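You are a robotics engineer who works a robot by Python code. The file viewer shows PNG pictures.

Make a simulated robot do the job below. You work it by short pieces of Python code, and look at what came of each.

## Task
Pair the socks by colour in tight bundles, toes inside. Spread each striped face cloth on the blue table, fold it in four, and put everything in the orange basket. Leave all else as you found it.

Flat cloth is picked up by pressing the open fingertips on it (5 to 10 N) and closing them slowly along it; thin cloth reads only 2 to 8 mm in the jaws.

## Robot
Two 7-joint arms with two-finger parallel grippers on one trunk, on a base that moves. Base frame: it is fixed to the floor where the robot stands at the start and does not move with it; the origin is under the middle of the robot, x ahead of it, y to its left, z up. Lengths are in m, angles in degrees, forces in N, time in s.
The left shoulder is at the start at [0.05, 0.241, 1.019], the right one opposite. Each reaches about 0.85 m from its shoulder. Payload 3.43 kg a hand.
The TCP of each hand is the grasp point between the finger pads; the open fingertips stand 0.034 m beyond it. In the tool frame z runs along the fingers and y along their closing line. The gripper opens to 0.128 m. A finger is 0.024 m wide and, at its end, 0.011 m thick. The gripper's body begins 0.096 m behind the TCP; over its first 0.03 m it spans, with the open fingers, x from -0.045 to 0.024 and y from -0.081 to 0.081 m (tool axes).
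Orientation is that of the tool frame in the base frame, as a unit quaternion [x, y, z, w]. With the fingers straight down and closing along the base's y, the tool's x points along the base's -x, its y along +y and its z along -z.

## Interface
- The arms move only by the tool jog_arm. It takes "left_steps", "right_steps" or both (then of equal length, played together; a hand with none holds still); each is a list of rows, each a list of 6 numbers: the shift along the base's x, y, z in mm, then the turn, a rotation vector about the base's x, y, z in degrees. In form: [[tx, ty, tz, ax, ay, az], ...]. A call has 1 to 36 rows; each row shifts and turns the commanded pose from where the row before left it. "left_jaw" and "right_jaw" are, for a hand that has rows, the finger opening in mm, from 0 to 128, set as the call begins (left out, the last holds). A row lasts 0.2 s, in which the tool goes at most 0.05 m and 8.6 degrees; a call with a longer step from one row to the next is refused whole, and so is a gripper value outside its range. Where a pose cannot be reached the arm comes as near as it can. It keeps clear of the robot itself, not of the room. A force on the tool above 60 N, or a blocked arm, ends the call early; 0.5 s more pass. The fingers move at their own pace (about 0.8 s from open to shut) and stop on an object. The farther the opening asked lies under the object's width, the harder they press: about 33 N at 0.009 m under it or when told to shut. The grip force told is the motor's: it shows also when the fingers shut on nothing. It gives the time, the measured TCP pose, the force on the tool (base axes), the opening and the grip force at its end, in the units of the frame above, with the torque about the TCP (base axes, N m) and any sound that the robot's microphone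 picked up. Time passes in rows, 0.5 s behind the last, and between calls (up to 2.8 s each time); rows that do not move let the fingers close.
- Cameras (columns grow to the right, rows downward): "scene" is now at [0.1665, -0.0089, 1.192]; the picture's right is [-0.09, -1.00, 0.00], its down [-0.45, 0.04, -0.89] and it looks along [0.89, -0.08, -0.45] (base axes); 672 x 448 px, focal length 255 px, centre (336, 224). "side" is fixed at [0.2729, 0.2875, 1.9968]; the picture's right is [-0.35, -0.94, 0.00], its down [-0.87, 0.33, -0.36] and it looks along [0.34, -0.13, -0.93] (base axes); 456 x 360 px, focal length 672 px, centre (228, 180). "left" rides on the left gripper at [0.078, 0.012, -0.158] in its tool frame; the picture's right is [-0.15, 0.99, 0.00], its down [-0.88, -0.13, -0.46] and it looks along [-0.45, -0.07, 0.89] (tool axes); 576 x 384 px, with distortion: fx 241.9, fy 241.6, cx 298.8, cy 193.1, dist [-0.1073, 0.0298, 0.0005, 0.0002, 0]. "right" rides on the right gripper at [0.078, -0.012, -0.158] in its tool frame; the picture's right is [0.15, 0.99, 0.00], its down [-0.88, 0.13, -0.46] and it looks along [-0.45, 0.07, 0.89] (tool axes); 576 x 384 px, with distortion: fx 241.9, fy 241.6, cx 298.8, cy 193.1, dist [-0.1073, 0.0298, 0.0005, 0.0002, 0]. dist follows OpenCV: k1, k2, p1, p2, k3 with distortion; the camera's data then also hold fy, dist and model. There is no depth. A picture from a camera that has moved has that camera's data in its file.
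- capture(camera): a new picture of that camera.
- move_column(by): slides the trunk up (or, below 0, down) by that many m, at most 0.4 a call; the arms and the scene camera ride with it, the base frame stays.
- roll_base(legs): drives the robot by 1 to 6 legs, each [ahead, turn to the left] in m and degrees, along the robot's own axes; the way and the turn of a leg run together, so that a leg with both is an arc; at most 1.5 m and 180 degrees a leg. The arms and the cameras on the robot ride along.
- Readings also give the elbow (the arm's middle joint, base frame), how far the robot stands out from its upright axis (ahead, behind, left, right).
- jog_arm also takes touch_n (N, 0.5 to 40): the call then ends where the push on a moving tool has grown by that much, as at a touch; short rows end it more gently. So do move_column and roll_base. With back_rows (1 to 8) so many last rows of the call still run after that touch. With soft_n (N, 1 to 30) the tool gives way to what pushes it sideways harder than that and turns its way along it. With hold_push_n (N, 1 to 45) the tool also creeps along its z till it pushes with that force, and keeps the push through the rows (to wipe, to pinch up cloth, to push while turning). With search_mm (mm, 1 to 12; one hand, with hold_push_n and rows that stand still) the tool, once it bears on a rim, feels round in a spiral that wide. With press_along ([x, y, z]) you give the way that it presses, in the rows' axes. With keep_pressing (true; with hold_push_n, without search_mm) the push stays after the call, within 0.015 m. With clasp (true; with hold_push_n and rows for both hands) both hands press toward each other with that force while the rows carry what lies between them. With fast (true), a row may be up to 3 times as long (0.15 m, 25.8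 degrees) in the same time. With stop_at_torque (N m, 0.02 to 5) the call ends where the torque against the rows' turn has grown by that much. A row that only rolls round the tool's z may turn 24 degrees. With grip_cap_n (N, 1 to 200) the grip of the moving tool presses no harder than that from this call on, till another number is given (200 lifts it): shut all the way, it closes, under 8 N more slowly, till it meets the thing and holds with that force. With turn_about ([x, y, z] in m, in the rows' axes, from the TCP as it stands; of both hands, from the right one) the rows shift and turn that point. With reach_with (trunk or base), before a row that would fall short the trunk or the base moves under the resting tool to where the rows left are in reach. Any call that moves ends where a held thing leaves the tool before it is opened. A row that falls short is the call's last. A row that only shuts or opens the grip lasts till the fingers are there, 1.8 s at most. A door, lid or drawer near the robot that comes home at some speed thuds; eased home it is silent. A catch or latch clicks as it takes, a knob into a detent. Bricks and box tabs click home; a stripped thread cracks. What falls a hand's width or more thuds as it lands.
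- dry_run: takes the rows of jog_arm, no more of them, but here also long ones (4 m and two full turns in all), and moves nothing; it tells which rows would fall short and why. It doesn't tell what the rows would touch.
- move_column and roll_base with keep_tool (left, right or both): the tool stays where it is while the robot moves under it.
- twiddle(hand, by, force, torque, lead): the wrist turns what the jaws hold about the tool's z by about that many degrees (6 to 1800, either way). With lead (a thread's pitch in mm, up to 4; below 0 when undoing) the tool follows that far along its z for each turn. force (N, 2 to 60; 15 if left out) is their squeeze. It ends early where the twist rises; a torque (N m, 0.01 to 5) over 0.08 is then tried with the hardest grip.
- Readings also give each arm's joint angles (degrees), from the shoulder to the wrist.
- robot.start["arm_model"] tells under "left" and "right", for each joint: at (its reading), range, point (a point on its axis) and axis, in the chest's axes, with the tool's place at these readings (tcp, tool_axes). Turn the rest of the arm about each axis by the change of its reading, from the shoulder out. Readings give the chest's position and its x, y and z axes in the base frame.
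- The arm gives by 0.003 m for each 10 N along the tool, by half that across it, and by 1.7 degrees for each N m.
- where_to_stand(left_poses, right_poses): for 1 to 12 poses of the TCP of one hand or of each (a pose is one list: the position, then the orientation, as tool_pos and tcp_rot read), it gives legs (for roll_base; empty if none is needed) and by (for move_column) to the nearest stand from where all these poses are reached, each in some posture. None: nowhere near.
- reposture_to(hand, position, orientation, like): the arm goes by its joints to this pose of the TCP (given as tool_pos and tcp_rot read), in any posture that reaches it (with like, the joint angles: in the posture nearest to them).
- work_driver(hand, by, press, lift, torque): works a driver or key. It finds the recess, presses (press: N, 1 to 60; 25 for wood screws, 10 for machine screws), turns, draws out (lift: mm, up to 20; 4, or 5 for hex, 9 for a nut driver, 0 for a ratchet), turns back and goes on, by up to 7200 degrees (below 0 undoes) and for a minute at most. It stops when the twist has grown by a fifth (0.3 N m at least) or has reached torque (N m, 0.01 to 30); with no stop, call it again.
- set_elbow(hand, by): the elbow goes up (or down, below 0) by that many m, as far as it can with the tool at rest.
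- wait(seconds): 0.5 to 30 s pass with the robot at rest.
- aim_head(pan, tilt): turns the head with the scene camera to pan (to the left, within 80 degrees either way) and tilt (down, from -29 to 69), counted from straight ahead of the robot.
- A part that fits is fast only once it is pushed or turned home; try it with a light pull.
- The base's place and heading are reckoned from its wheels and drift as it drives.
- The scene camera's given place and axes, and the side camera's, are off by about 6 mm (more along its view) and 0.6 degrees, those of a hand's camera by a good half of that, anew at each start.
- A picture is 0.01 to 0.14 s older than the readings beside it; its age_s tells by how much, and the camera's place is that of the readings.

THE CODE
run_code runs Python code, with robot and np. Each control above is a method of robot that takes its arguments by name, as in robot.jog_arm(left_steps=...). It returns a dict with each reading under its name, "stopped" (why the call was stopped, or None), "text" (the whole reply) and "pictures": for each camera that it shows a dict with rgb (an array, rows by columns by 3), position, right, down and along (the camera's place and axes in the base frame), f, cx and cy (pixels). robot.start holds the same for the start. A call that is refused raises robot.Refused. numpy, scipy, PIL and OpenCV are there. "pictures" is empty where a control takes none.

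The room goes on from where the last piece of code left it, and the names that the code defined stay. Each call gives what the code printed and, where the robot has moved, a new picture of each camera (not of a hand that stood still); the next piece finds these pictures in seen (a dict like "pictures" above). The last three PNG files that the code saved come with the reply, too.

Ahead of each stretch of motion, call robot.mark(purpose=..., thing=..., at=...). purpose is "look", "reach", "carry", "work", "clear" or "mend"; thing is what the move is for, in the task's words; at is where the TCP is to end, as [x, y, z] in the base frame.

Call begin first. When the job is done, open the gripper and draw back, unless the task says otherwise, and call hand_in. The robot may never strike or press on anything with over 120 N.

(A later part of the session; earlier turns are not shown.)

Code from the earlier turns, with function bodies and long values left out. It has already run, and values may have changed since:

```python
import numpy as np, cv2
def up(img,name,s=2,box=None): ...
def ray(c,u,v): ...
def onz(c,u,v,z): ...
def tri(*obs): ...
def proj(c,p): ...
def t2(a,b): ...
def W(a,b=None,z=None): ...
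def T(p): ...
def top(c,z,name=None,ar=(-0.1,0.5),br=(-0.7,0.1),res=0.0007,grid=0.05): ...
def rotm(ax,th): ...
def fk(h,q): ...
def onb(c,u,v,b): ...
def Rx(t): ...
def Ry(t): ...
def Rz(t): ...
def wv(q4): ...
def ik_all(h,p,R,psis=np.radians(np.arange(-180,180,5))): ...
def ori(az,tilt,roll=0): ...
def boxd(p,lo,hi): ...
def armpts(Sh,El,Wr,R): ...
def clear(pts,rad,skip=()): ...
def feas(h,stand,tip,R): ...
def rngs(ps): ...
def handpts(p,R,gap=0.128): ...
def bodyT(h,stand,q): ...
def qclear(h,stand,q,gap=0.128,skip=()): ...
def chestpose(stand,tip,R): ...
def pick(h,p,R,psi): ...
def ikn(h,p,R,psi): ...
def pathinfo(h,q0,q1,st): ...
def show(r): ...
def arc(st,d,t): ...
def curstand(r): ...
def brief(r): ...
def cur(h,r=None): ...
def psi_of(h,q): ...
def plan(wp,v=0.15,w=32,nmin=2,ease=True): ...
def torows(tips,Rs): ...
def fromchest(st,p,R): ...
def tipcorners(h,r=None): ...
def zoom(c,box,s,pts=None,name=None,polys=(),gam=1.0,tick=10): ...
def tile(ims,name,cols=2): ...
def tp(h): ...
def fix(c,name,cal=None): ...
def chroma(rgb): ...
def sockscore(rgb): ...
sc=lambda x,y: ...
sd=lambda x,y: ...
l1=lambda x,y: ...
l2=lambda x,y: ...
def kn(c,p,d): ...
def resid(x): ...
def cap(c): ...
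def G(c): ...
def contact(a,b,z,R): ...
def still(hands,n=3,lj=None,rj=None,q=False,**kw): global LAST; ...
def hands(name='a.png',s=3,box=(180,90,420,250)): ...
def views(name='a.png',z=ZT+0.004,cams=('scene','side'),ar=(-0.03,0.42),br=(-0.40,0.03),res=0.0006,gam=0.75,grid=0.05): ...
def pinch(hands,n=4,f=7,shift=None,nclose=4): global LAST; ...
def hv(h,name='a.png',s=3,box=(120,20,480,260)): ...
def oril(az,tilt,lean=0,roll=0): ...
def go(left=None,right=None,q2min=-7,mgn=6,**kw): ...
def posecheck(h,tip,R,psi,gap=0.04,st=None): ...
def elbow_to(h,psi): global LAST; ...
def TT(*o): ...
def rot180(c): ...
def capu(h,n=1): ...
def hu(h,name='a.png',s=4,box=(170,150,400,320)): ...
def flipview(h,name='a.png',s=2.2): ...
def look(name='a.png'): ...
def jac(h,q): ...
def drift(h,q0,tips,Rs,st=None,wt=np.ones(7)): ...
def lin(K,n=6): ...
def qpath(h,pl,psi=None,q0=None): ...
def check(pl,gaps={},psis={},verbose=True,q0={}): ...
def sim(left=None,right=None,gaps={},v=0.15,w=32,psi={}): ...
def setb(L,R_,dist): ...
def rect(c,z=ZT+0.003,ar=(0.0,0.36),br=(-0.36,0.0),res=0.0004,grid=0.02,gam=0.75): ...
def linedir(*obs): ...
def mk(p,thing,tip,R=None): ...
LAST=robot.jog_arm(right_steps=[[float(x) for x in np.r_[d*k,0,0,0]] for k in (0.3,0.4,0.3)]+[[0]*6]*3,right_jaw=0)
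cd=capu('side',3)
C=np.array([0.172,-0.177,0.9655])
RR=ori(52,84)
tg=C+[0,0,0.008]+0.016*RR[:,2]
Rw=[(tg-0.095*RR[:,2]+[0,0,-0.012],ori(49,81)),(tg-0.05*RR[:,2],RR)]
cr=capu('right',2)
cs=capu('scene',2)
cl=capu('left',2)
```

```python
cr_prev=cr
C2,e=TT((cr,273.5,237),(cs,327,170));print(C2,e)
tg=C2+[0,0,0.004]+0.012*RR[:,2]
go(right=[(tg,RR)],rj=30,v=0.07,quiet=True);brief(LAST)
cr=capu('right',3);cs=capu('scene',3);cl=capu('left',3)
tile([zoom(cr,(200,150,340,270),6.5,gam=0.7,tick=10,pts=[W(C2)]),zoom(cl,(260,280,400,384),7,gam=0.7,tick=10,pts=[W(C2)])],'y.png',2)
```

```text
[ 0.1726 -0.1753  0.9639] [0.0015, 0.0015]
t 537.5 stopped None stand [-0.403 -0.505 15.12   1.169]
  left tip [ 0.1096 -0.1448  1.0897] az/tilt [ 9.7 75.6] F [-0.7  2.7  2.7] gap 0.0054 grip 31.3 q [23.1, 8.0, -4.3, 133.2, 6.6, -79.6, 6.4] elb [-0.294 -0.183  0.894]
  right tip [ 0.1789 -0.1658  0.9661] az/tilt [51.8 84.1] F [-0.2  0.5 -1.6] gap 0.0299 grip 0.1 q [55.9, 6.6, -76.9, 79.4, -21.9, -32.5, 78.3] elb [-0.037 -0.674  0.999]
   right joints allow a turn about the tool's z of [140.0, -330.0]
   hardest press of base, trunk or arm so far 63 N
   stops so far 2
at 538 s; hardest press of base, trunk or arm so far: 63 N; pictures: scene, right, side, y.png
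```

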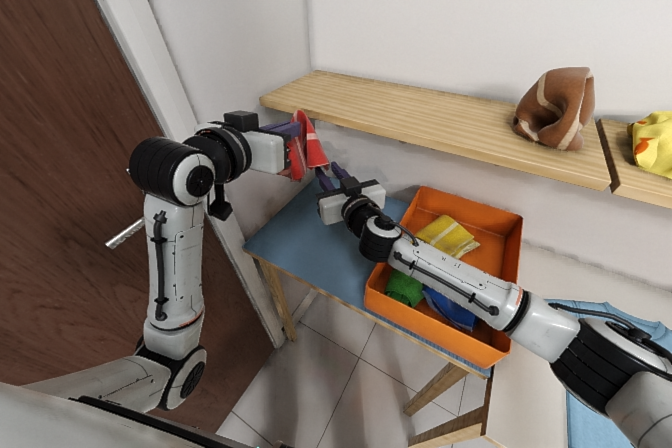

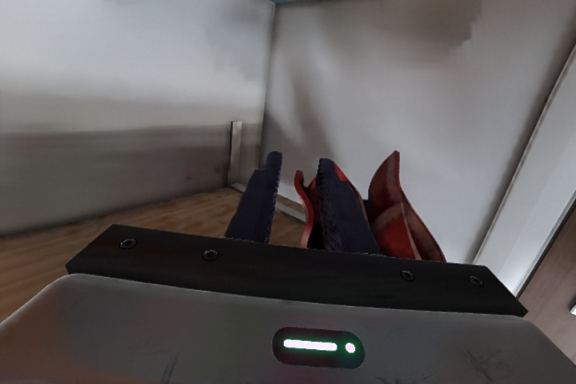

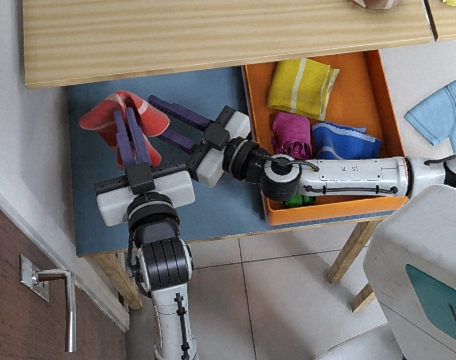

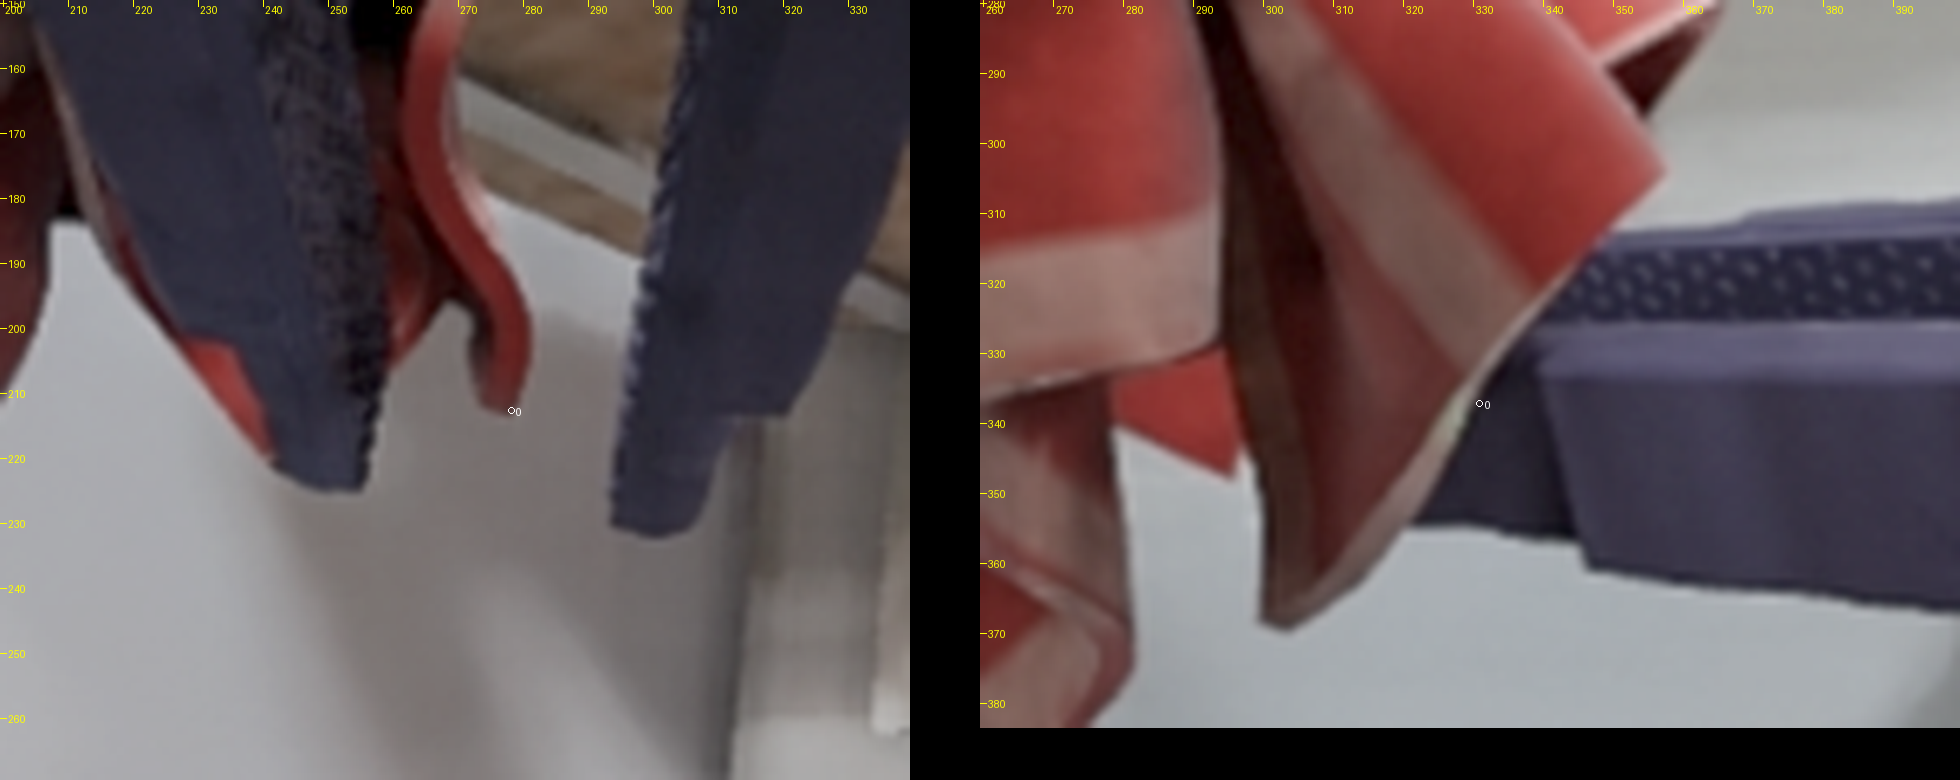

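```python
LAST=robot.jog_arm(right_steps=[[0,0,2,0,0,0],[0,0,1,0,0,0],[0]*6,[0]*6],right_jaw=0);brief(LAST)
cr=capu('right',3);cl=capu('left',3)
tile([zoom(cr,(200,150,340,270),6.5,gam=0.7,tick=10),zoom(cl,(260,280,400,384),7,gam=0.7,tick=10)],'y.png',2)
```

```text
t 538.8 stopped None stand [-0.403 -0.505 15.12   1.169]
  left tip [ 0.1096 -0.1448  1.0897] az/tilt [ 9.8 75.6] F [-0.7  2.6  2.7] gap 0.0054 grip 32.2 q [23.1, 8.0, -4.4, 133.2, 6.6, -79.6, 6.4] elb [-0.294 -0.183  0.894]
  right tip [ 0.1792 -0.1661  0.9696] az/tilt [51.8 84.1] F [ 0.5  2.3 -2.5] gap 0.0027 grip 32.4 q [56.4, 6.7, -77.0, 79.8, -20.9, -32.8, 77.9] elb [-0.035 -0.673  1.001]
   right joints allow a turn about the tool's z of [140.0, -330.0]
   hardest press of base, trunk or arm so far 63 N
   stops so far 2
at 539 s; hardest press of base, trunk or arm so far: 63 N; pictures: scene, right, side, y.png
```

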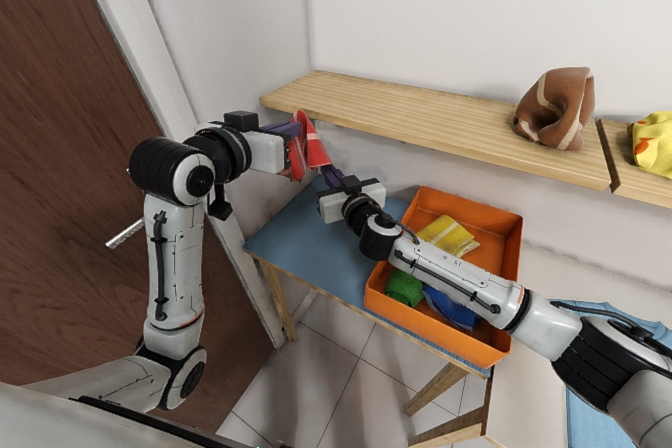

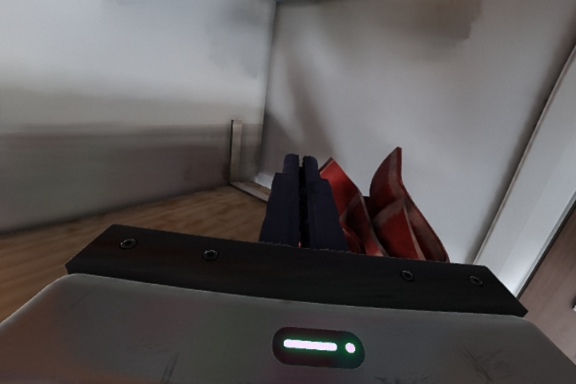

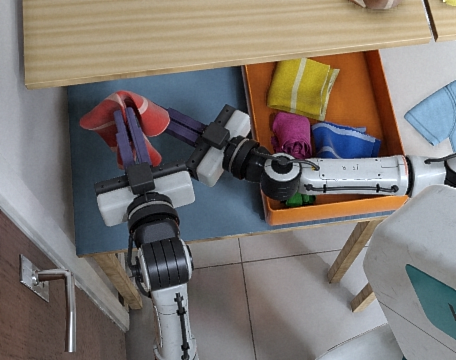

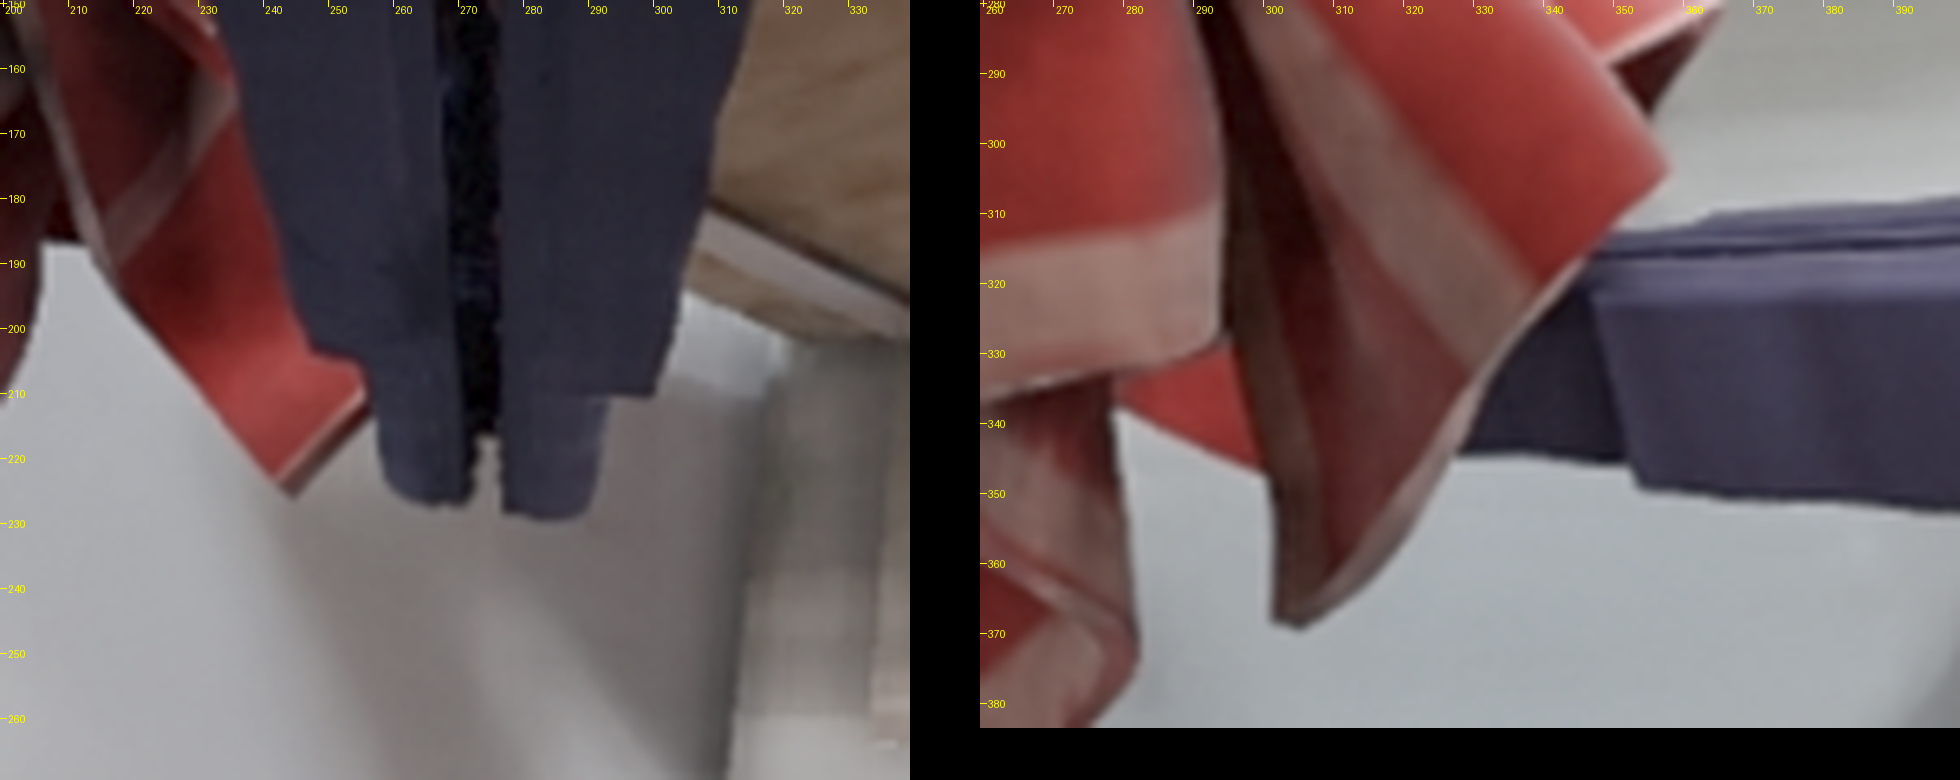

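```python
Lw=[((0.14,-0.13,1.045),ori(9,72)),((0.19,-0.118,0.965),ori(8,62))]
Rw=[((0.185,-0.245,0.975),ori(44,76)),((0.20,-0.278,0.962),ori(36,64))]
pl=sim(Lw,Rw,v=0.12);wst=check(pl,verbose=False)
print([round(float(np.linalg.norm(a-b)),3) for a,b in zip(pl['left'][0],pl['right'][0])])
if min(wst.values())>0.01:
    mk('work','red striped face cloth',Lw[-1][0],Lw[-1][1])
    go(left=Lw,right=Rw,v=0.12,hold=1,quiet=True);brief(LAST)
    cl=capu('left',2);cr=capu('right',2);cs=capu('scene',2);cd=capu('side',2)
    tile([zoom(cl,(190,170,520,384),3,gam=0.7,tick=20),zoom(cr,(80,150,380,384),3,gam=0.7,tick=20),zoom(cs,(280,140,390,240),8,gam=0.7,tick=10),zoom(cd,(80,60,240,180),6,gam=0.8,tick=10)],'y.png',2)
```

```text
chk left rows 9 psi 9>10 arm 0.051 handle@9 hand 0.036 shelf@4 joint (10.7, 'q4', 0) q2min 8 qend [ 27.   9.  -5. 107.  11. -70.   2.]
  chk right rows 9 psi 62>70 arm 0.073 shelf@9 hand 0.019 shelf@9 joint (29.8, 'q2', 0) q2min 7 qend [ 66.  17. -78.  97.  11. -64.  66.]
  hands apart 0.059
[0.14, 0.137, 0.135, 0.137, 0.141, 0.145, 0.151, 0.157, 0.16, 0.16]
t 541.2 stopped None stand [-0.403 -0.505 15.12   1.169]
  left tip [ 0.1907 -0.1194  0.9641] az/tilt [ 7.6 62. ] F [-1.4  0.3  2.2] gap 0.0054 grip 33.0 q [26.6, 8.9, -5.4, 106.9, 11.5, -70.1, 2.6] elb [-0.28  -0.174  0.904]
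  right tip [ 0.1999 -0.2778  0.9617] az/tilt [36.  63.7] F [-0.4  4.3 -0.9] gap 0.0031 grip 32.8 q [66.4, 16.5, -78.2, 97.0, 12.0, -63.7, 66.6] elb [-0.004 -0.719  1.052]
   left joints allow a turn about the tool's z of [290.0, -70.0]
   right joints allow a turn about the tool's z of [160.0, -310.0]
   hardest press of base, trunk or arm so far 63 N
   stops so far 2
at 543 s; hardest press of base, trunk or arm so far: 63 N; pictures: scene, right, left, side, y.png
```

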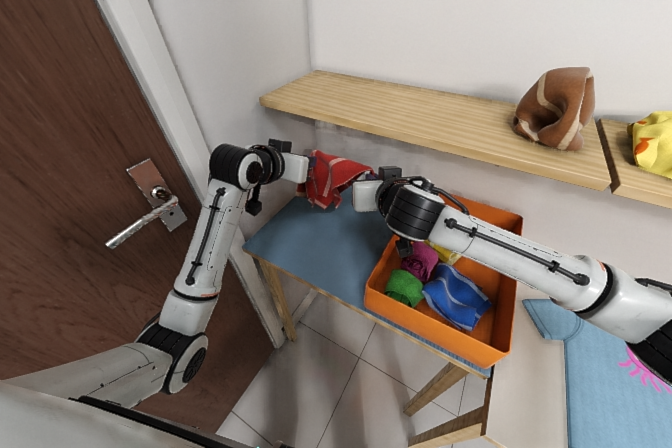

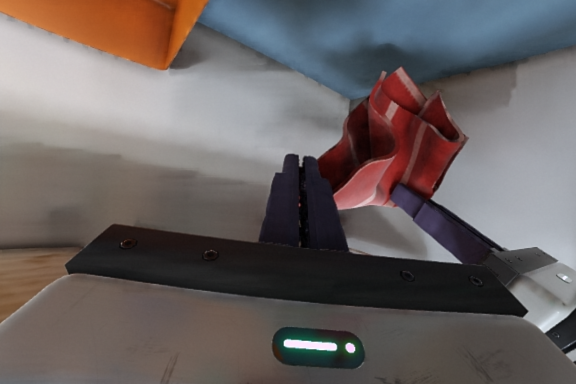

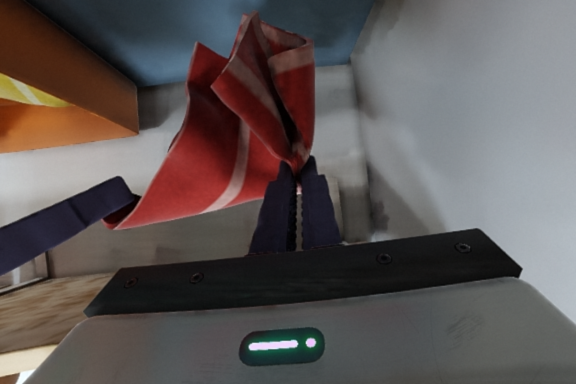

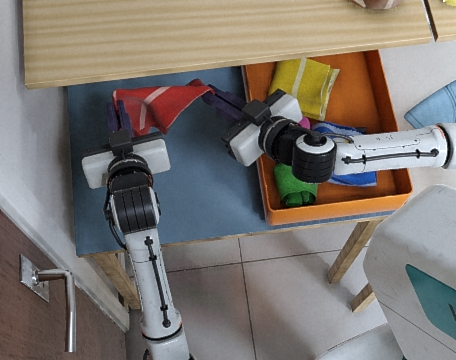

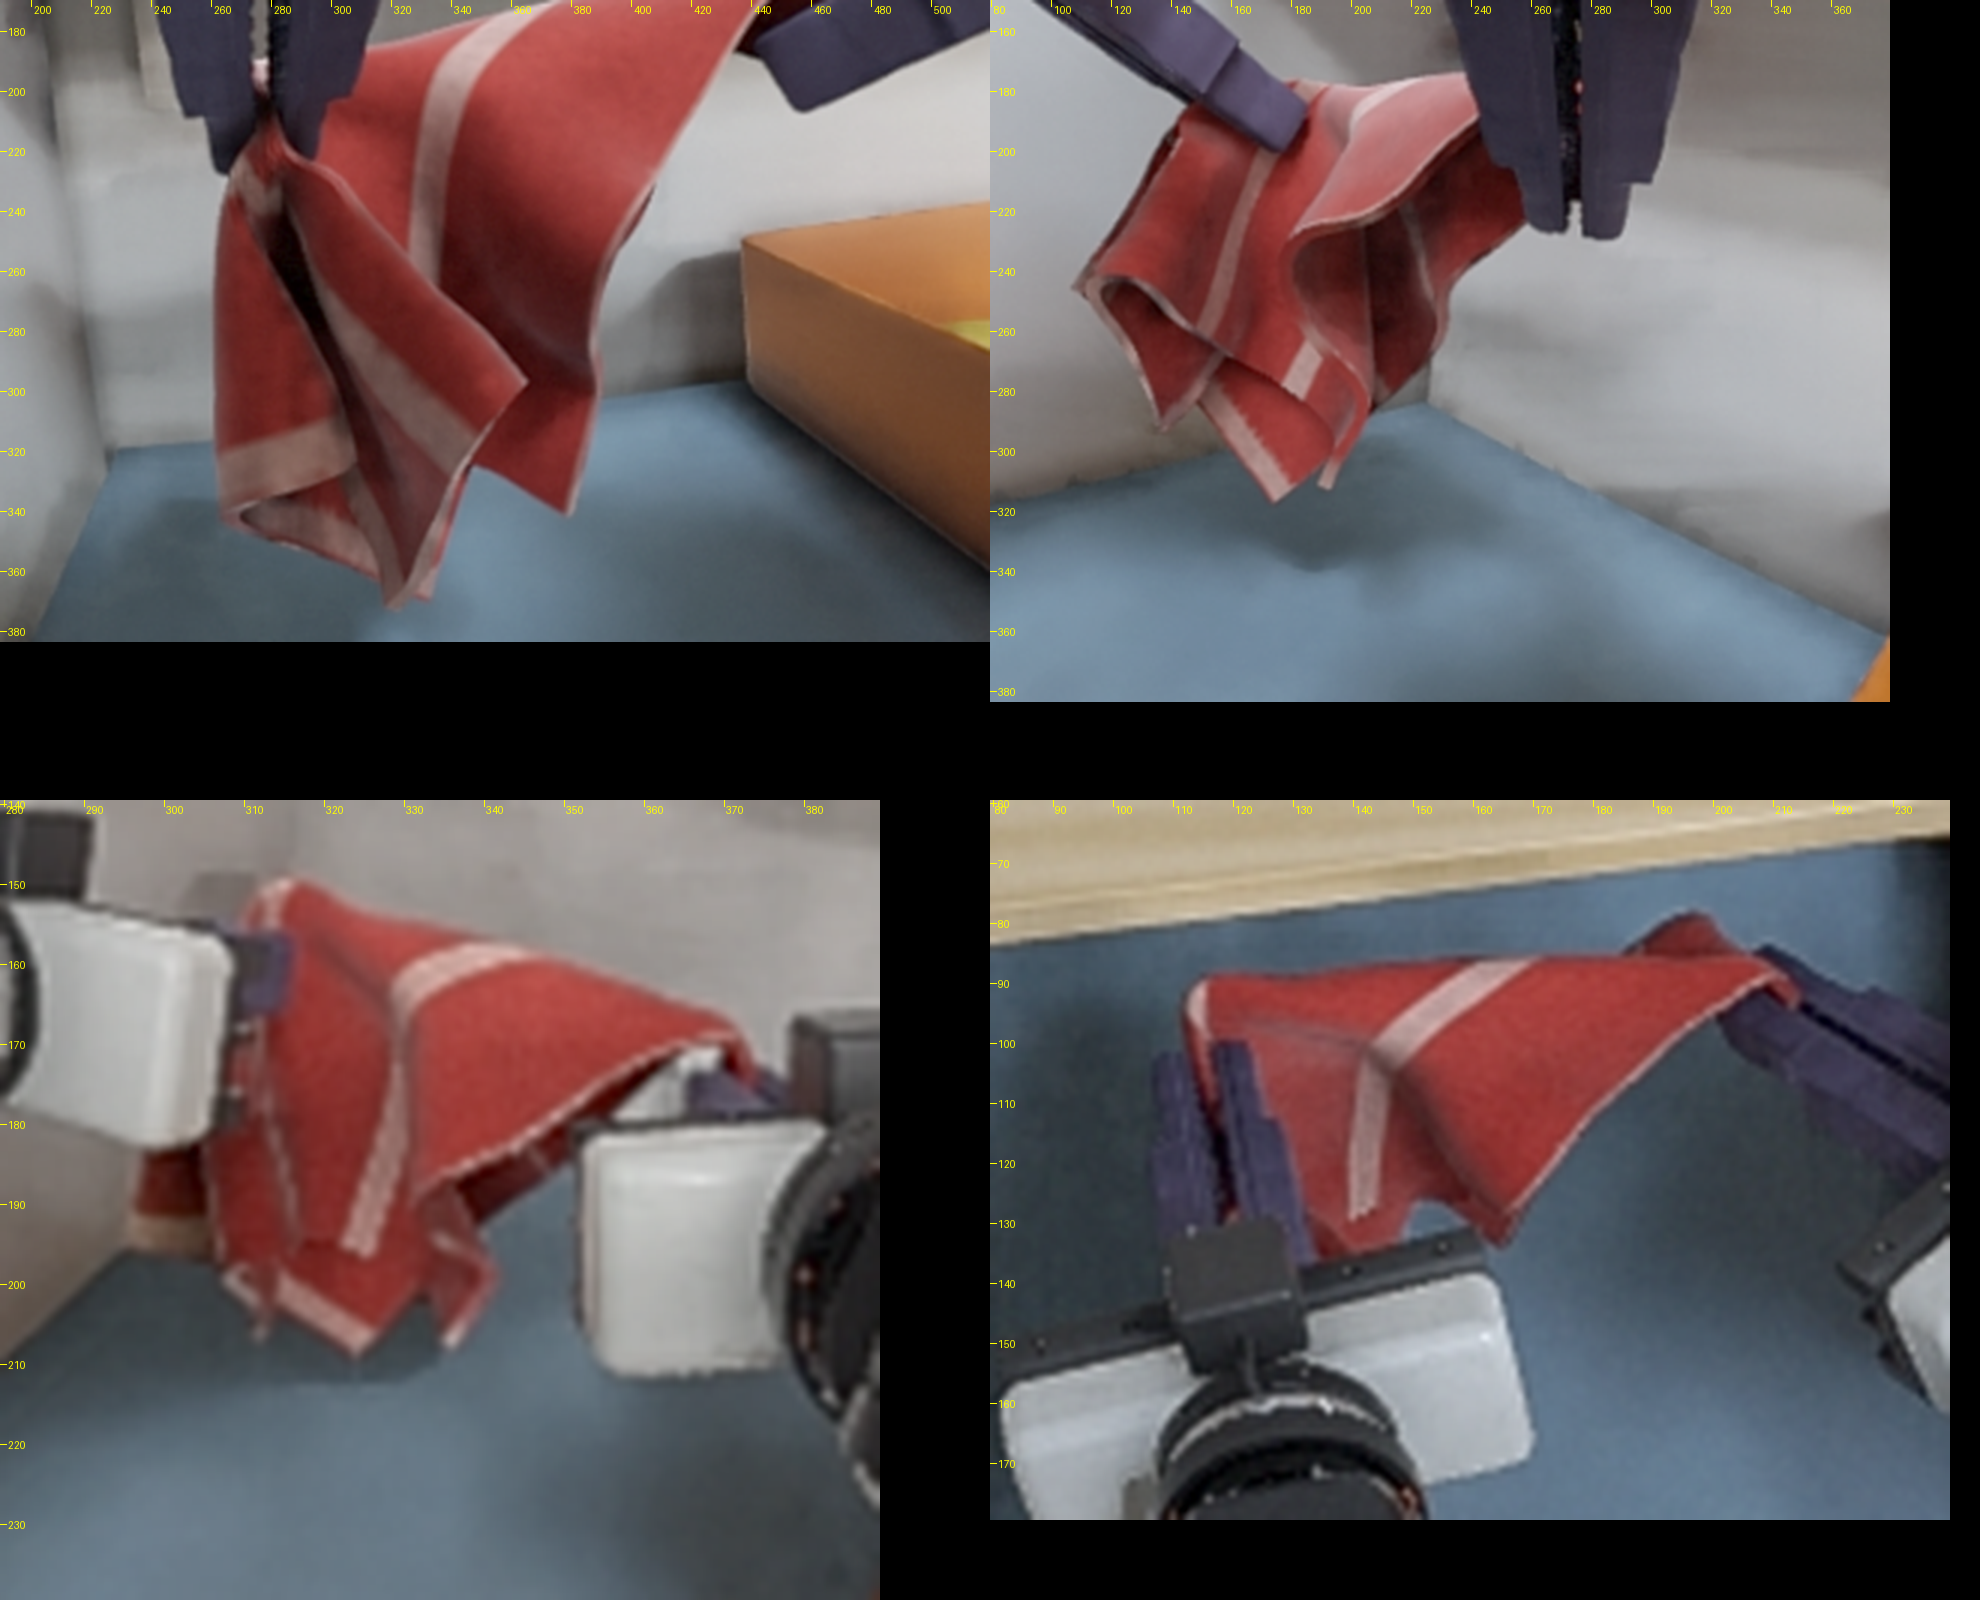

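```python
print('A',TT((cs,324,208.5),(cr,175,316),(cl,332,369)))
print('D',TT((cs,336,208),(cr,191,312),(cl,379,341)))
print('B',TT((cs,312,207),(cr,137,293),(cl,320,372)))
Lw=[((0.185,-0.118,0.915),ori(9,58)),((0.155,-0.118,0.872),ori(10,54)),((0.115,-0.118,0.83),ori(12,50)),((0.062,-0.118,0.795),ori(14,48))]
Rw=[((0.194,-0.278,0.912),ori(34,58)),((0.164,-0.278,0.868),ori(30,50)),((0.124,-0.278,0.825),ori(26,44)),((0.071,-0.278,0.785),ori(24,40))]
sim(Lw,Rw,v=0.12);
```

```text
A (array([ 0.1891, -0.1526,  0.8185]), [0.0006, 0.0007, 0.0013])
D (array([ 0.1831, -0.1946,  0.8446]), [0.0009, 0.0013, 0.0019])
B (array([ 0.1477, -0.1409,  0.8513]), [0.0007, 0.0012, 0.0014])
  chk left rows 11 psi 11>12 arm 0.050 handle@1 hand 0.050 handle@11 joint (27.9, 'q4', 11) q2min 8 qend [  1.  10.  -3. 116.   5. -68.   7.]
  chk right rows 11 psi 70>61 arm 0.061 bF@10 hand 0.019 shelf@0 joint (24.4, 'q2', 11) q2min 1 qend [ 54.   1. -85.  89.  15. -83.  78.]
  hands apart 0.014
at 543 s; hardest press of base, trunk or arm so far: 63 N; pictures: none, as the robot has not moved
```

```python
Lw=[((0.203,-0.118,0.928),ori(9,59)),((0.182,-0.118,0.893),ori(10,56)),((0.138,-0.118,0.85),ori(11,52)),((0.095,-0.118,0.816),ori(12,49)),((0.052,-0.118,0.793),ori(13,48))]
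Rw=[((0.212,-0.278,0.925),ori(35,60)),((0.191,-0.278,0.889),ori(32,54)),((0.147,-0.278,0.845),ori(29,48)),((0.104,-0.278,0.81),ori(27,44)),((0.061,-0.278,0.785),ori(26,41))]
pl=sim(Lw,Rw,v=0.12);wst=check(pl,verbose=False)
if min(wst.values())>0.008:
    mk('work','red striped face cloth',Lw[-1][0],Lw[-1][1])
    go(left=Lw,right=Rw,v=0.12,quiet=True);brief(LAST);look('x.png')
    cl=capu('left',2);cr=capu('right',2)
    tile([zoom(cl,(190,130,520,330),3,gam=0.7,tick=20),zoom(cr,(80,100,380,330),3,gam=0.7,tick=20)],'y.png',2)
```

```text
chk left rows 12 psi 11>13 arm 0.050 handle@0 hand 0.047 handle@11 joint (26.4, 'q4', 12) q2min 8 qend [ -1.  11.  -3. 118.   7. -67.   6.]
  chk right rows 12 psi 70>61 arm 0.060 bF@10 hand 0.019 shelf@0 joint (25.3, 'q2', 12) q2min 2 qend [ 54.   2. -86.  91.  14. -83.  78.]
  hands apart 0.019
t 545.4 stopped None stand [-0.403 -0.506 15.12   1.168]
  left tip [ 0.0515 -0.117   0.7945] az/tilt [13.2 48.3] F [ 1.4 -0.3  3.6] gap 0.0054 grip 32.4 q [-1.6, 11.4, -2.9, 118.0, 7.2, -67.2, 6.2] elb [-0.422 -0.198  0.864]
  right tip [ 0.061  -0.2777  0.785 ] az/tilt [26.3 41.3] F [ 1.8  3.  -0.8] gap 0.0027 grip 32.5 q [54.0, 2.6, -86.3, 91.8, 13.9, -82.7, 78.1] elb [-0.05  -0.654  0.987]
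   left joints allow a turn about the tool's z of [290.0, -30.0]
   right joints allow a turn about the tool's z of [130.0, -210.0]
   hardest press of base, trunk or arm so far 63 N
   stops so far 2
at 545 s; hardest press of base, trunk or arm so far: 63 N; pictures: scene, right, left, side, x.png, y.png
```

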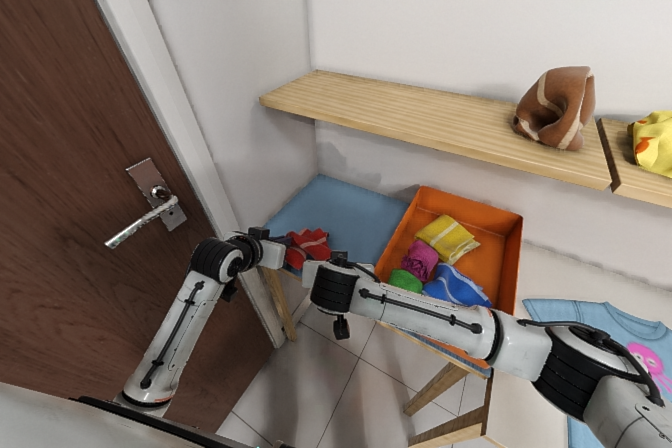

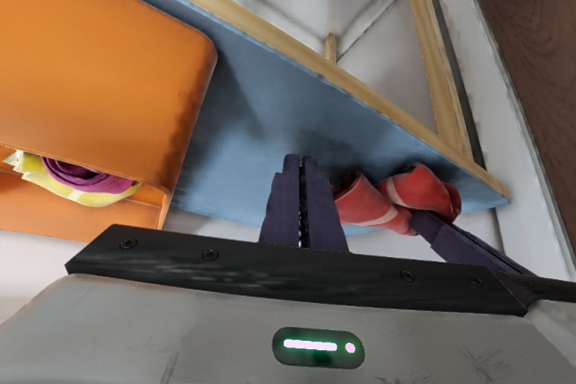

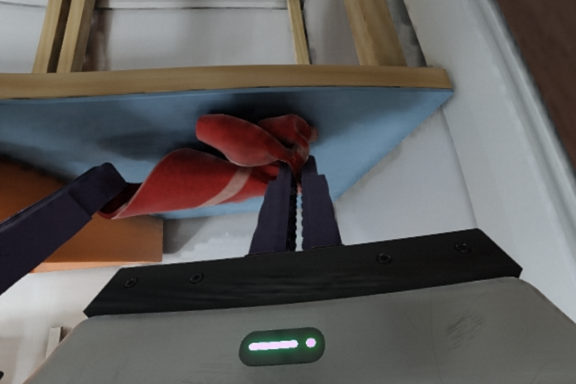

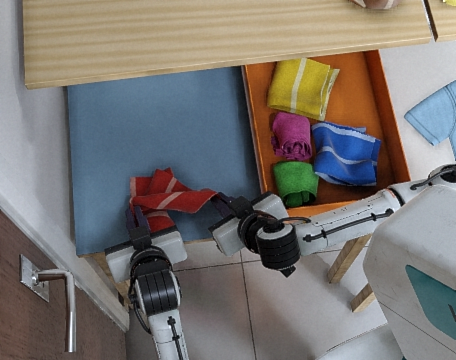

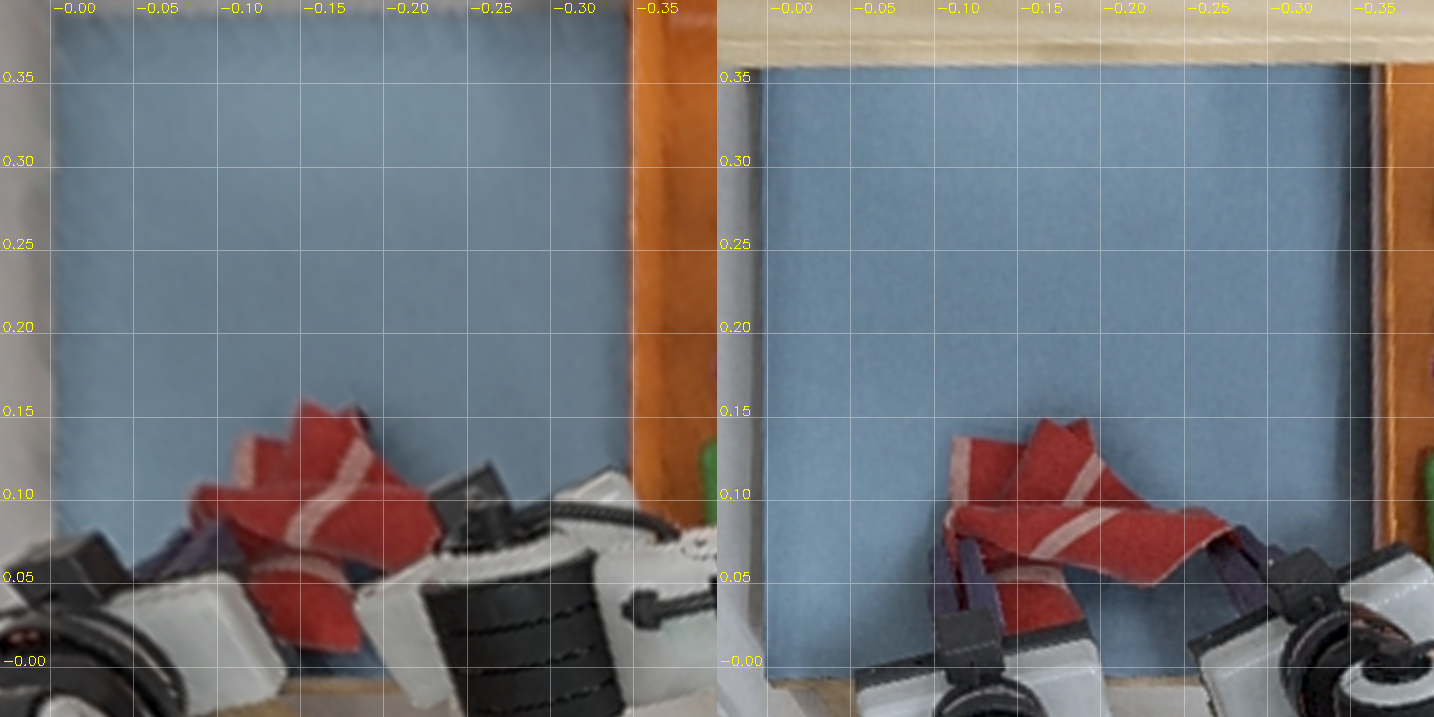

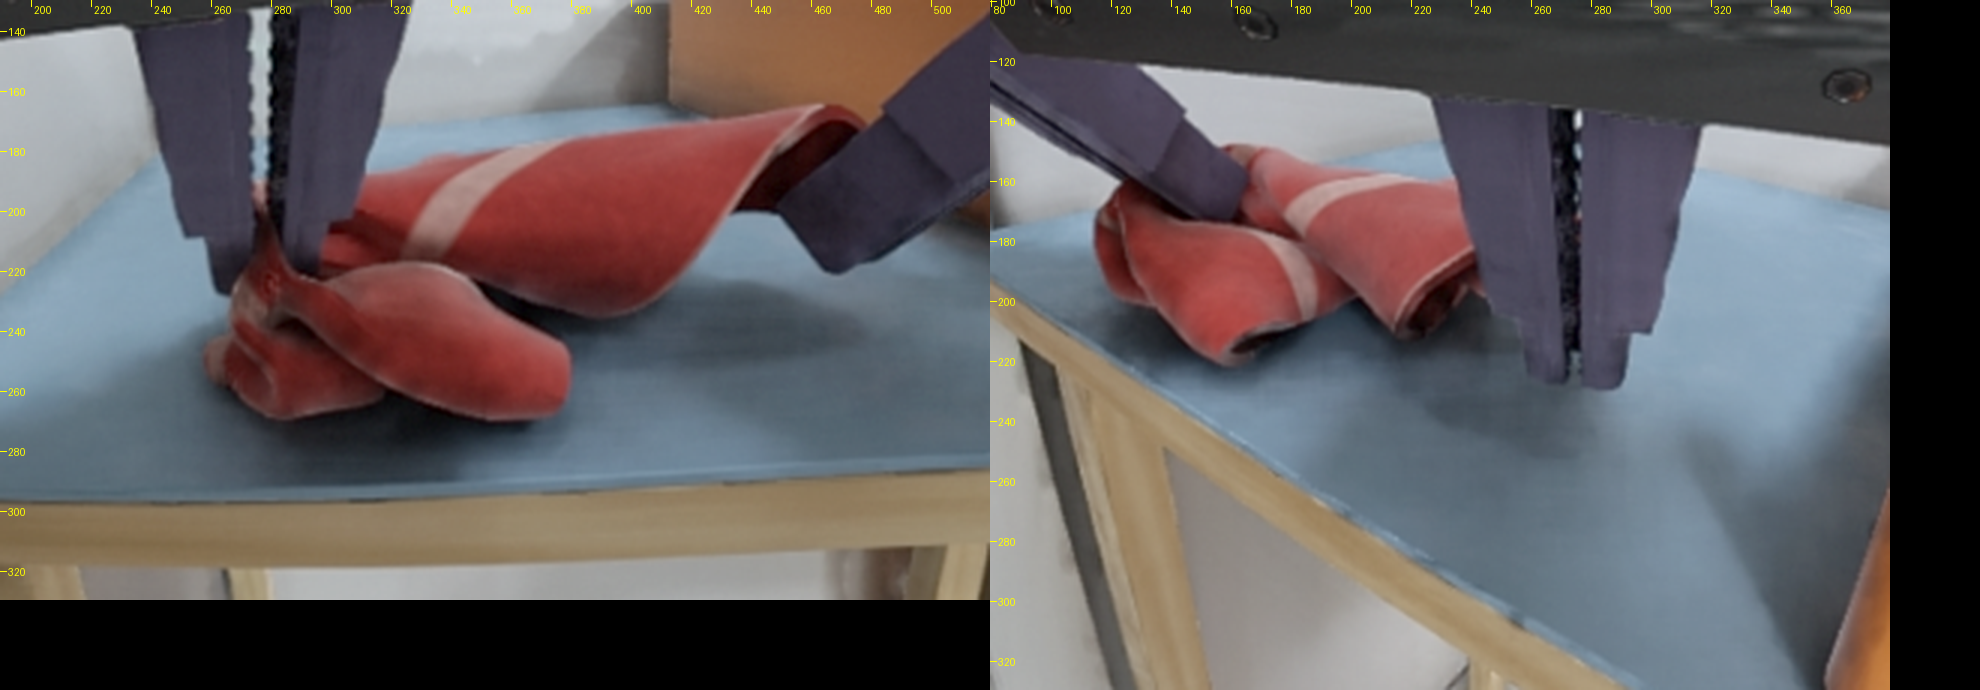

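```python
cd=capu('side',6);cs=capu('scene',6)
tile([zoom(cd,(120,155,230,240),9,gam=0.7,tick=10),zoom(cs,(275,220,345,280),13,gam=0.7,tick=10)],'y.png',2)
```

```text
at 545 s; hardest press of base, trunk or arm so far: 63 N; pictures: y.png
```

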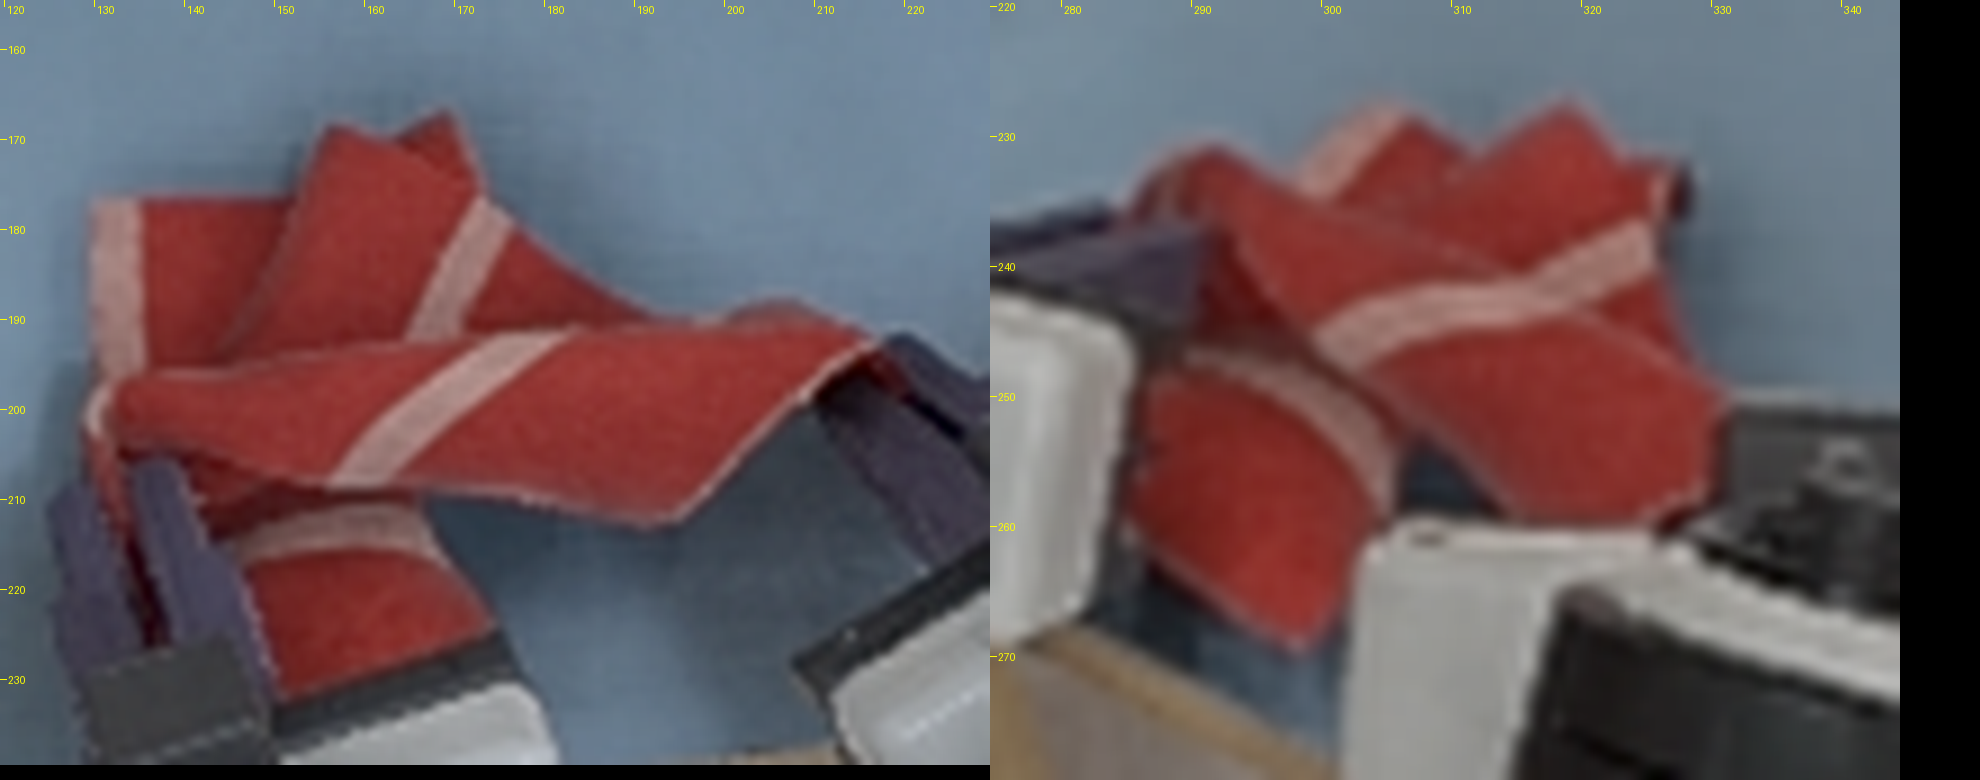

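```python
print(TT((cd,129.5,176.5),(cs,305.5,227.5)))
RL=ori(12,29)
Lw=[((0.045,-0.116,0.825),ori(14,46)),((0.085,-0.116,0.852),ori(14,38)),(contact(0.128,-0.118,0.805,RL),RL)]
pl=sim(Lw,None,gaps={'left':30});wst=check(pl,{'left':30},verbose=False)
print(posecheck('left',contact(0.128,-0.118,0.762,RL),RL,13,0.03))
if min(wst.values())>0.01:
    mk('reach','red striped face cloth',Lw[-1][0],RL)
    still(['left'],2,lj=30,q=True)
    go(left=Lw,v=0.12,quiet=True);brief(LAST);look('x.png')
    cl=capu('left',2);zoom(cl,(170,150,520,384),3.5,gam=0.7,tick=20,name='y.png')
```

```text
(array([ 0.1444, -0.111 ,  0.7556]), [0.0017, 0.0017])
  chk left rows 6 psi 14>11 arm 0.046 handle@6 hand 0.018 handle@2 joint (21.0, 'q6', 4) q2min 8 qend [ 31.   8.  -8.  90.  10. -91.   5.]
  hands apart 0.018
(array([ 28.,   9., -10.,  86.,  10., -84.,   6.]), (0.048, 'handle'), (0.058, 'wall'))
t 548.3 stopped None stand [-0.403 -0.506 15.12   1.168]
  left tip [ 0.1376 -0.1165  0.8102] az/tilt [11.8 29. ] F [-0.8  1.9  1.2] gap 0.0296 grip 0.2 q [31.0, 8.1, -8.3, 90.1, 9.9, -90.8, 5.2] elb [-0.259 -0.175  0.915]
  right tip [ 0.0613 -0.2782  0.7851] az/tilt [26.3 41.3] F [1.  0.4 0.6] gap 0.0027 grip 31.8 q [54.0, 2.6, -86.3, 91.8, 13.9, -82.7, 78.1] elb [-0.05  -0.654  0.987]
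   left joints allow a turn about the tool's z of [220.0, -110.0]
   hardest press of base, trunk or arm so far 63 N
   stops so far 2
at 548 s; hardest press of base, trunk or arm so far: 63 N; pictures: scene, left, side, x.png, y.png
```

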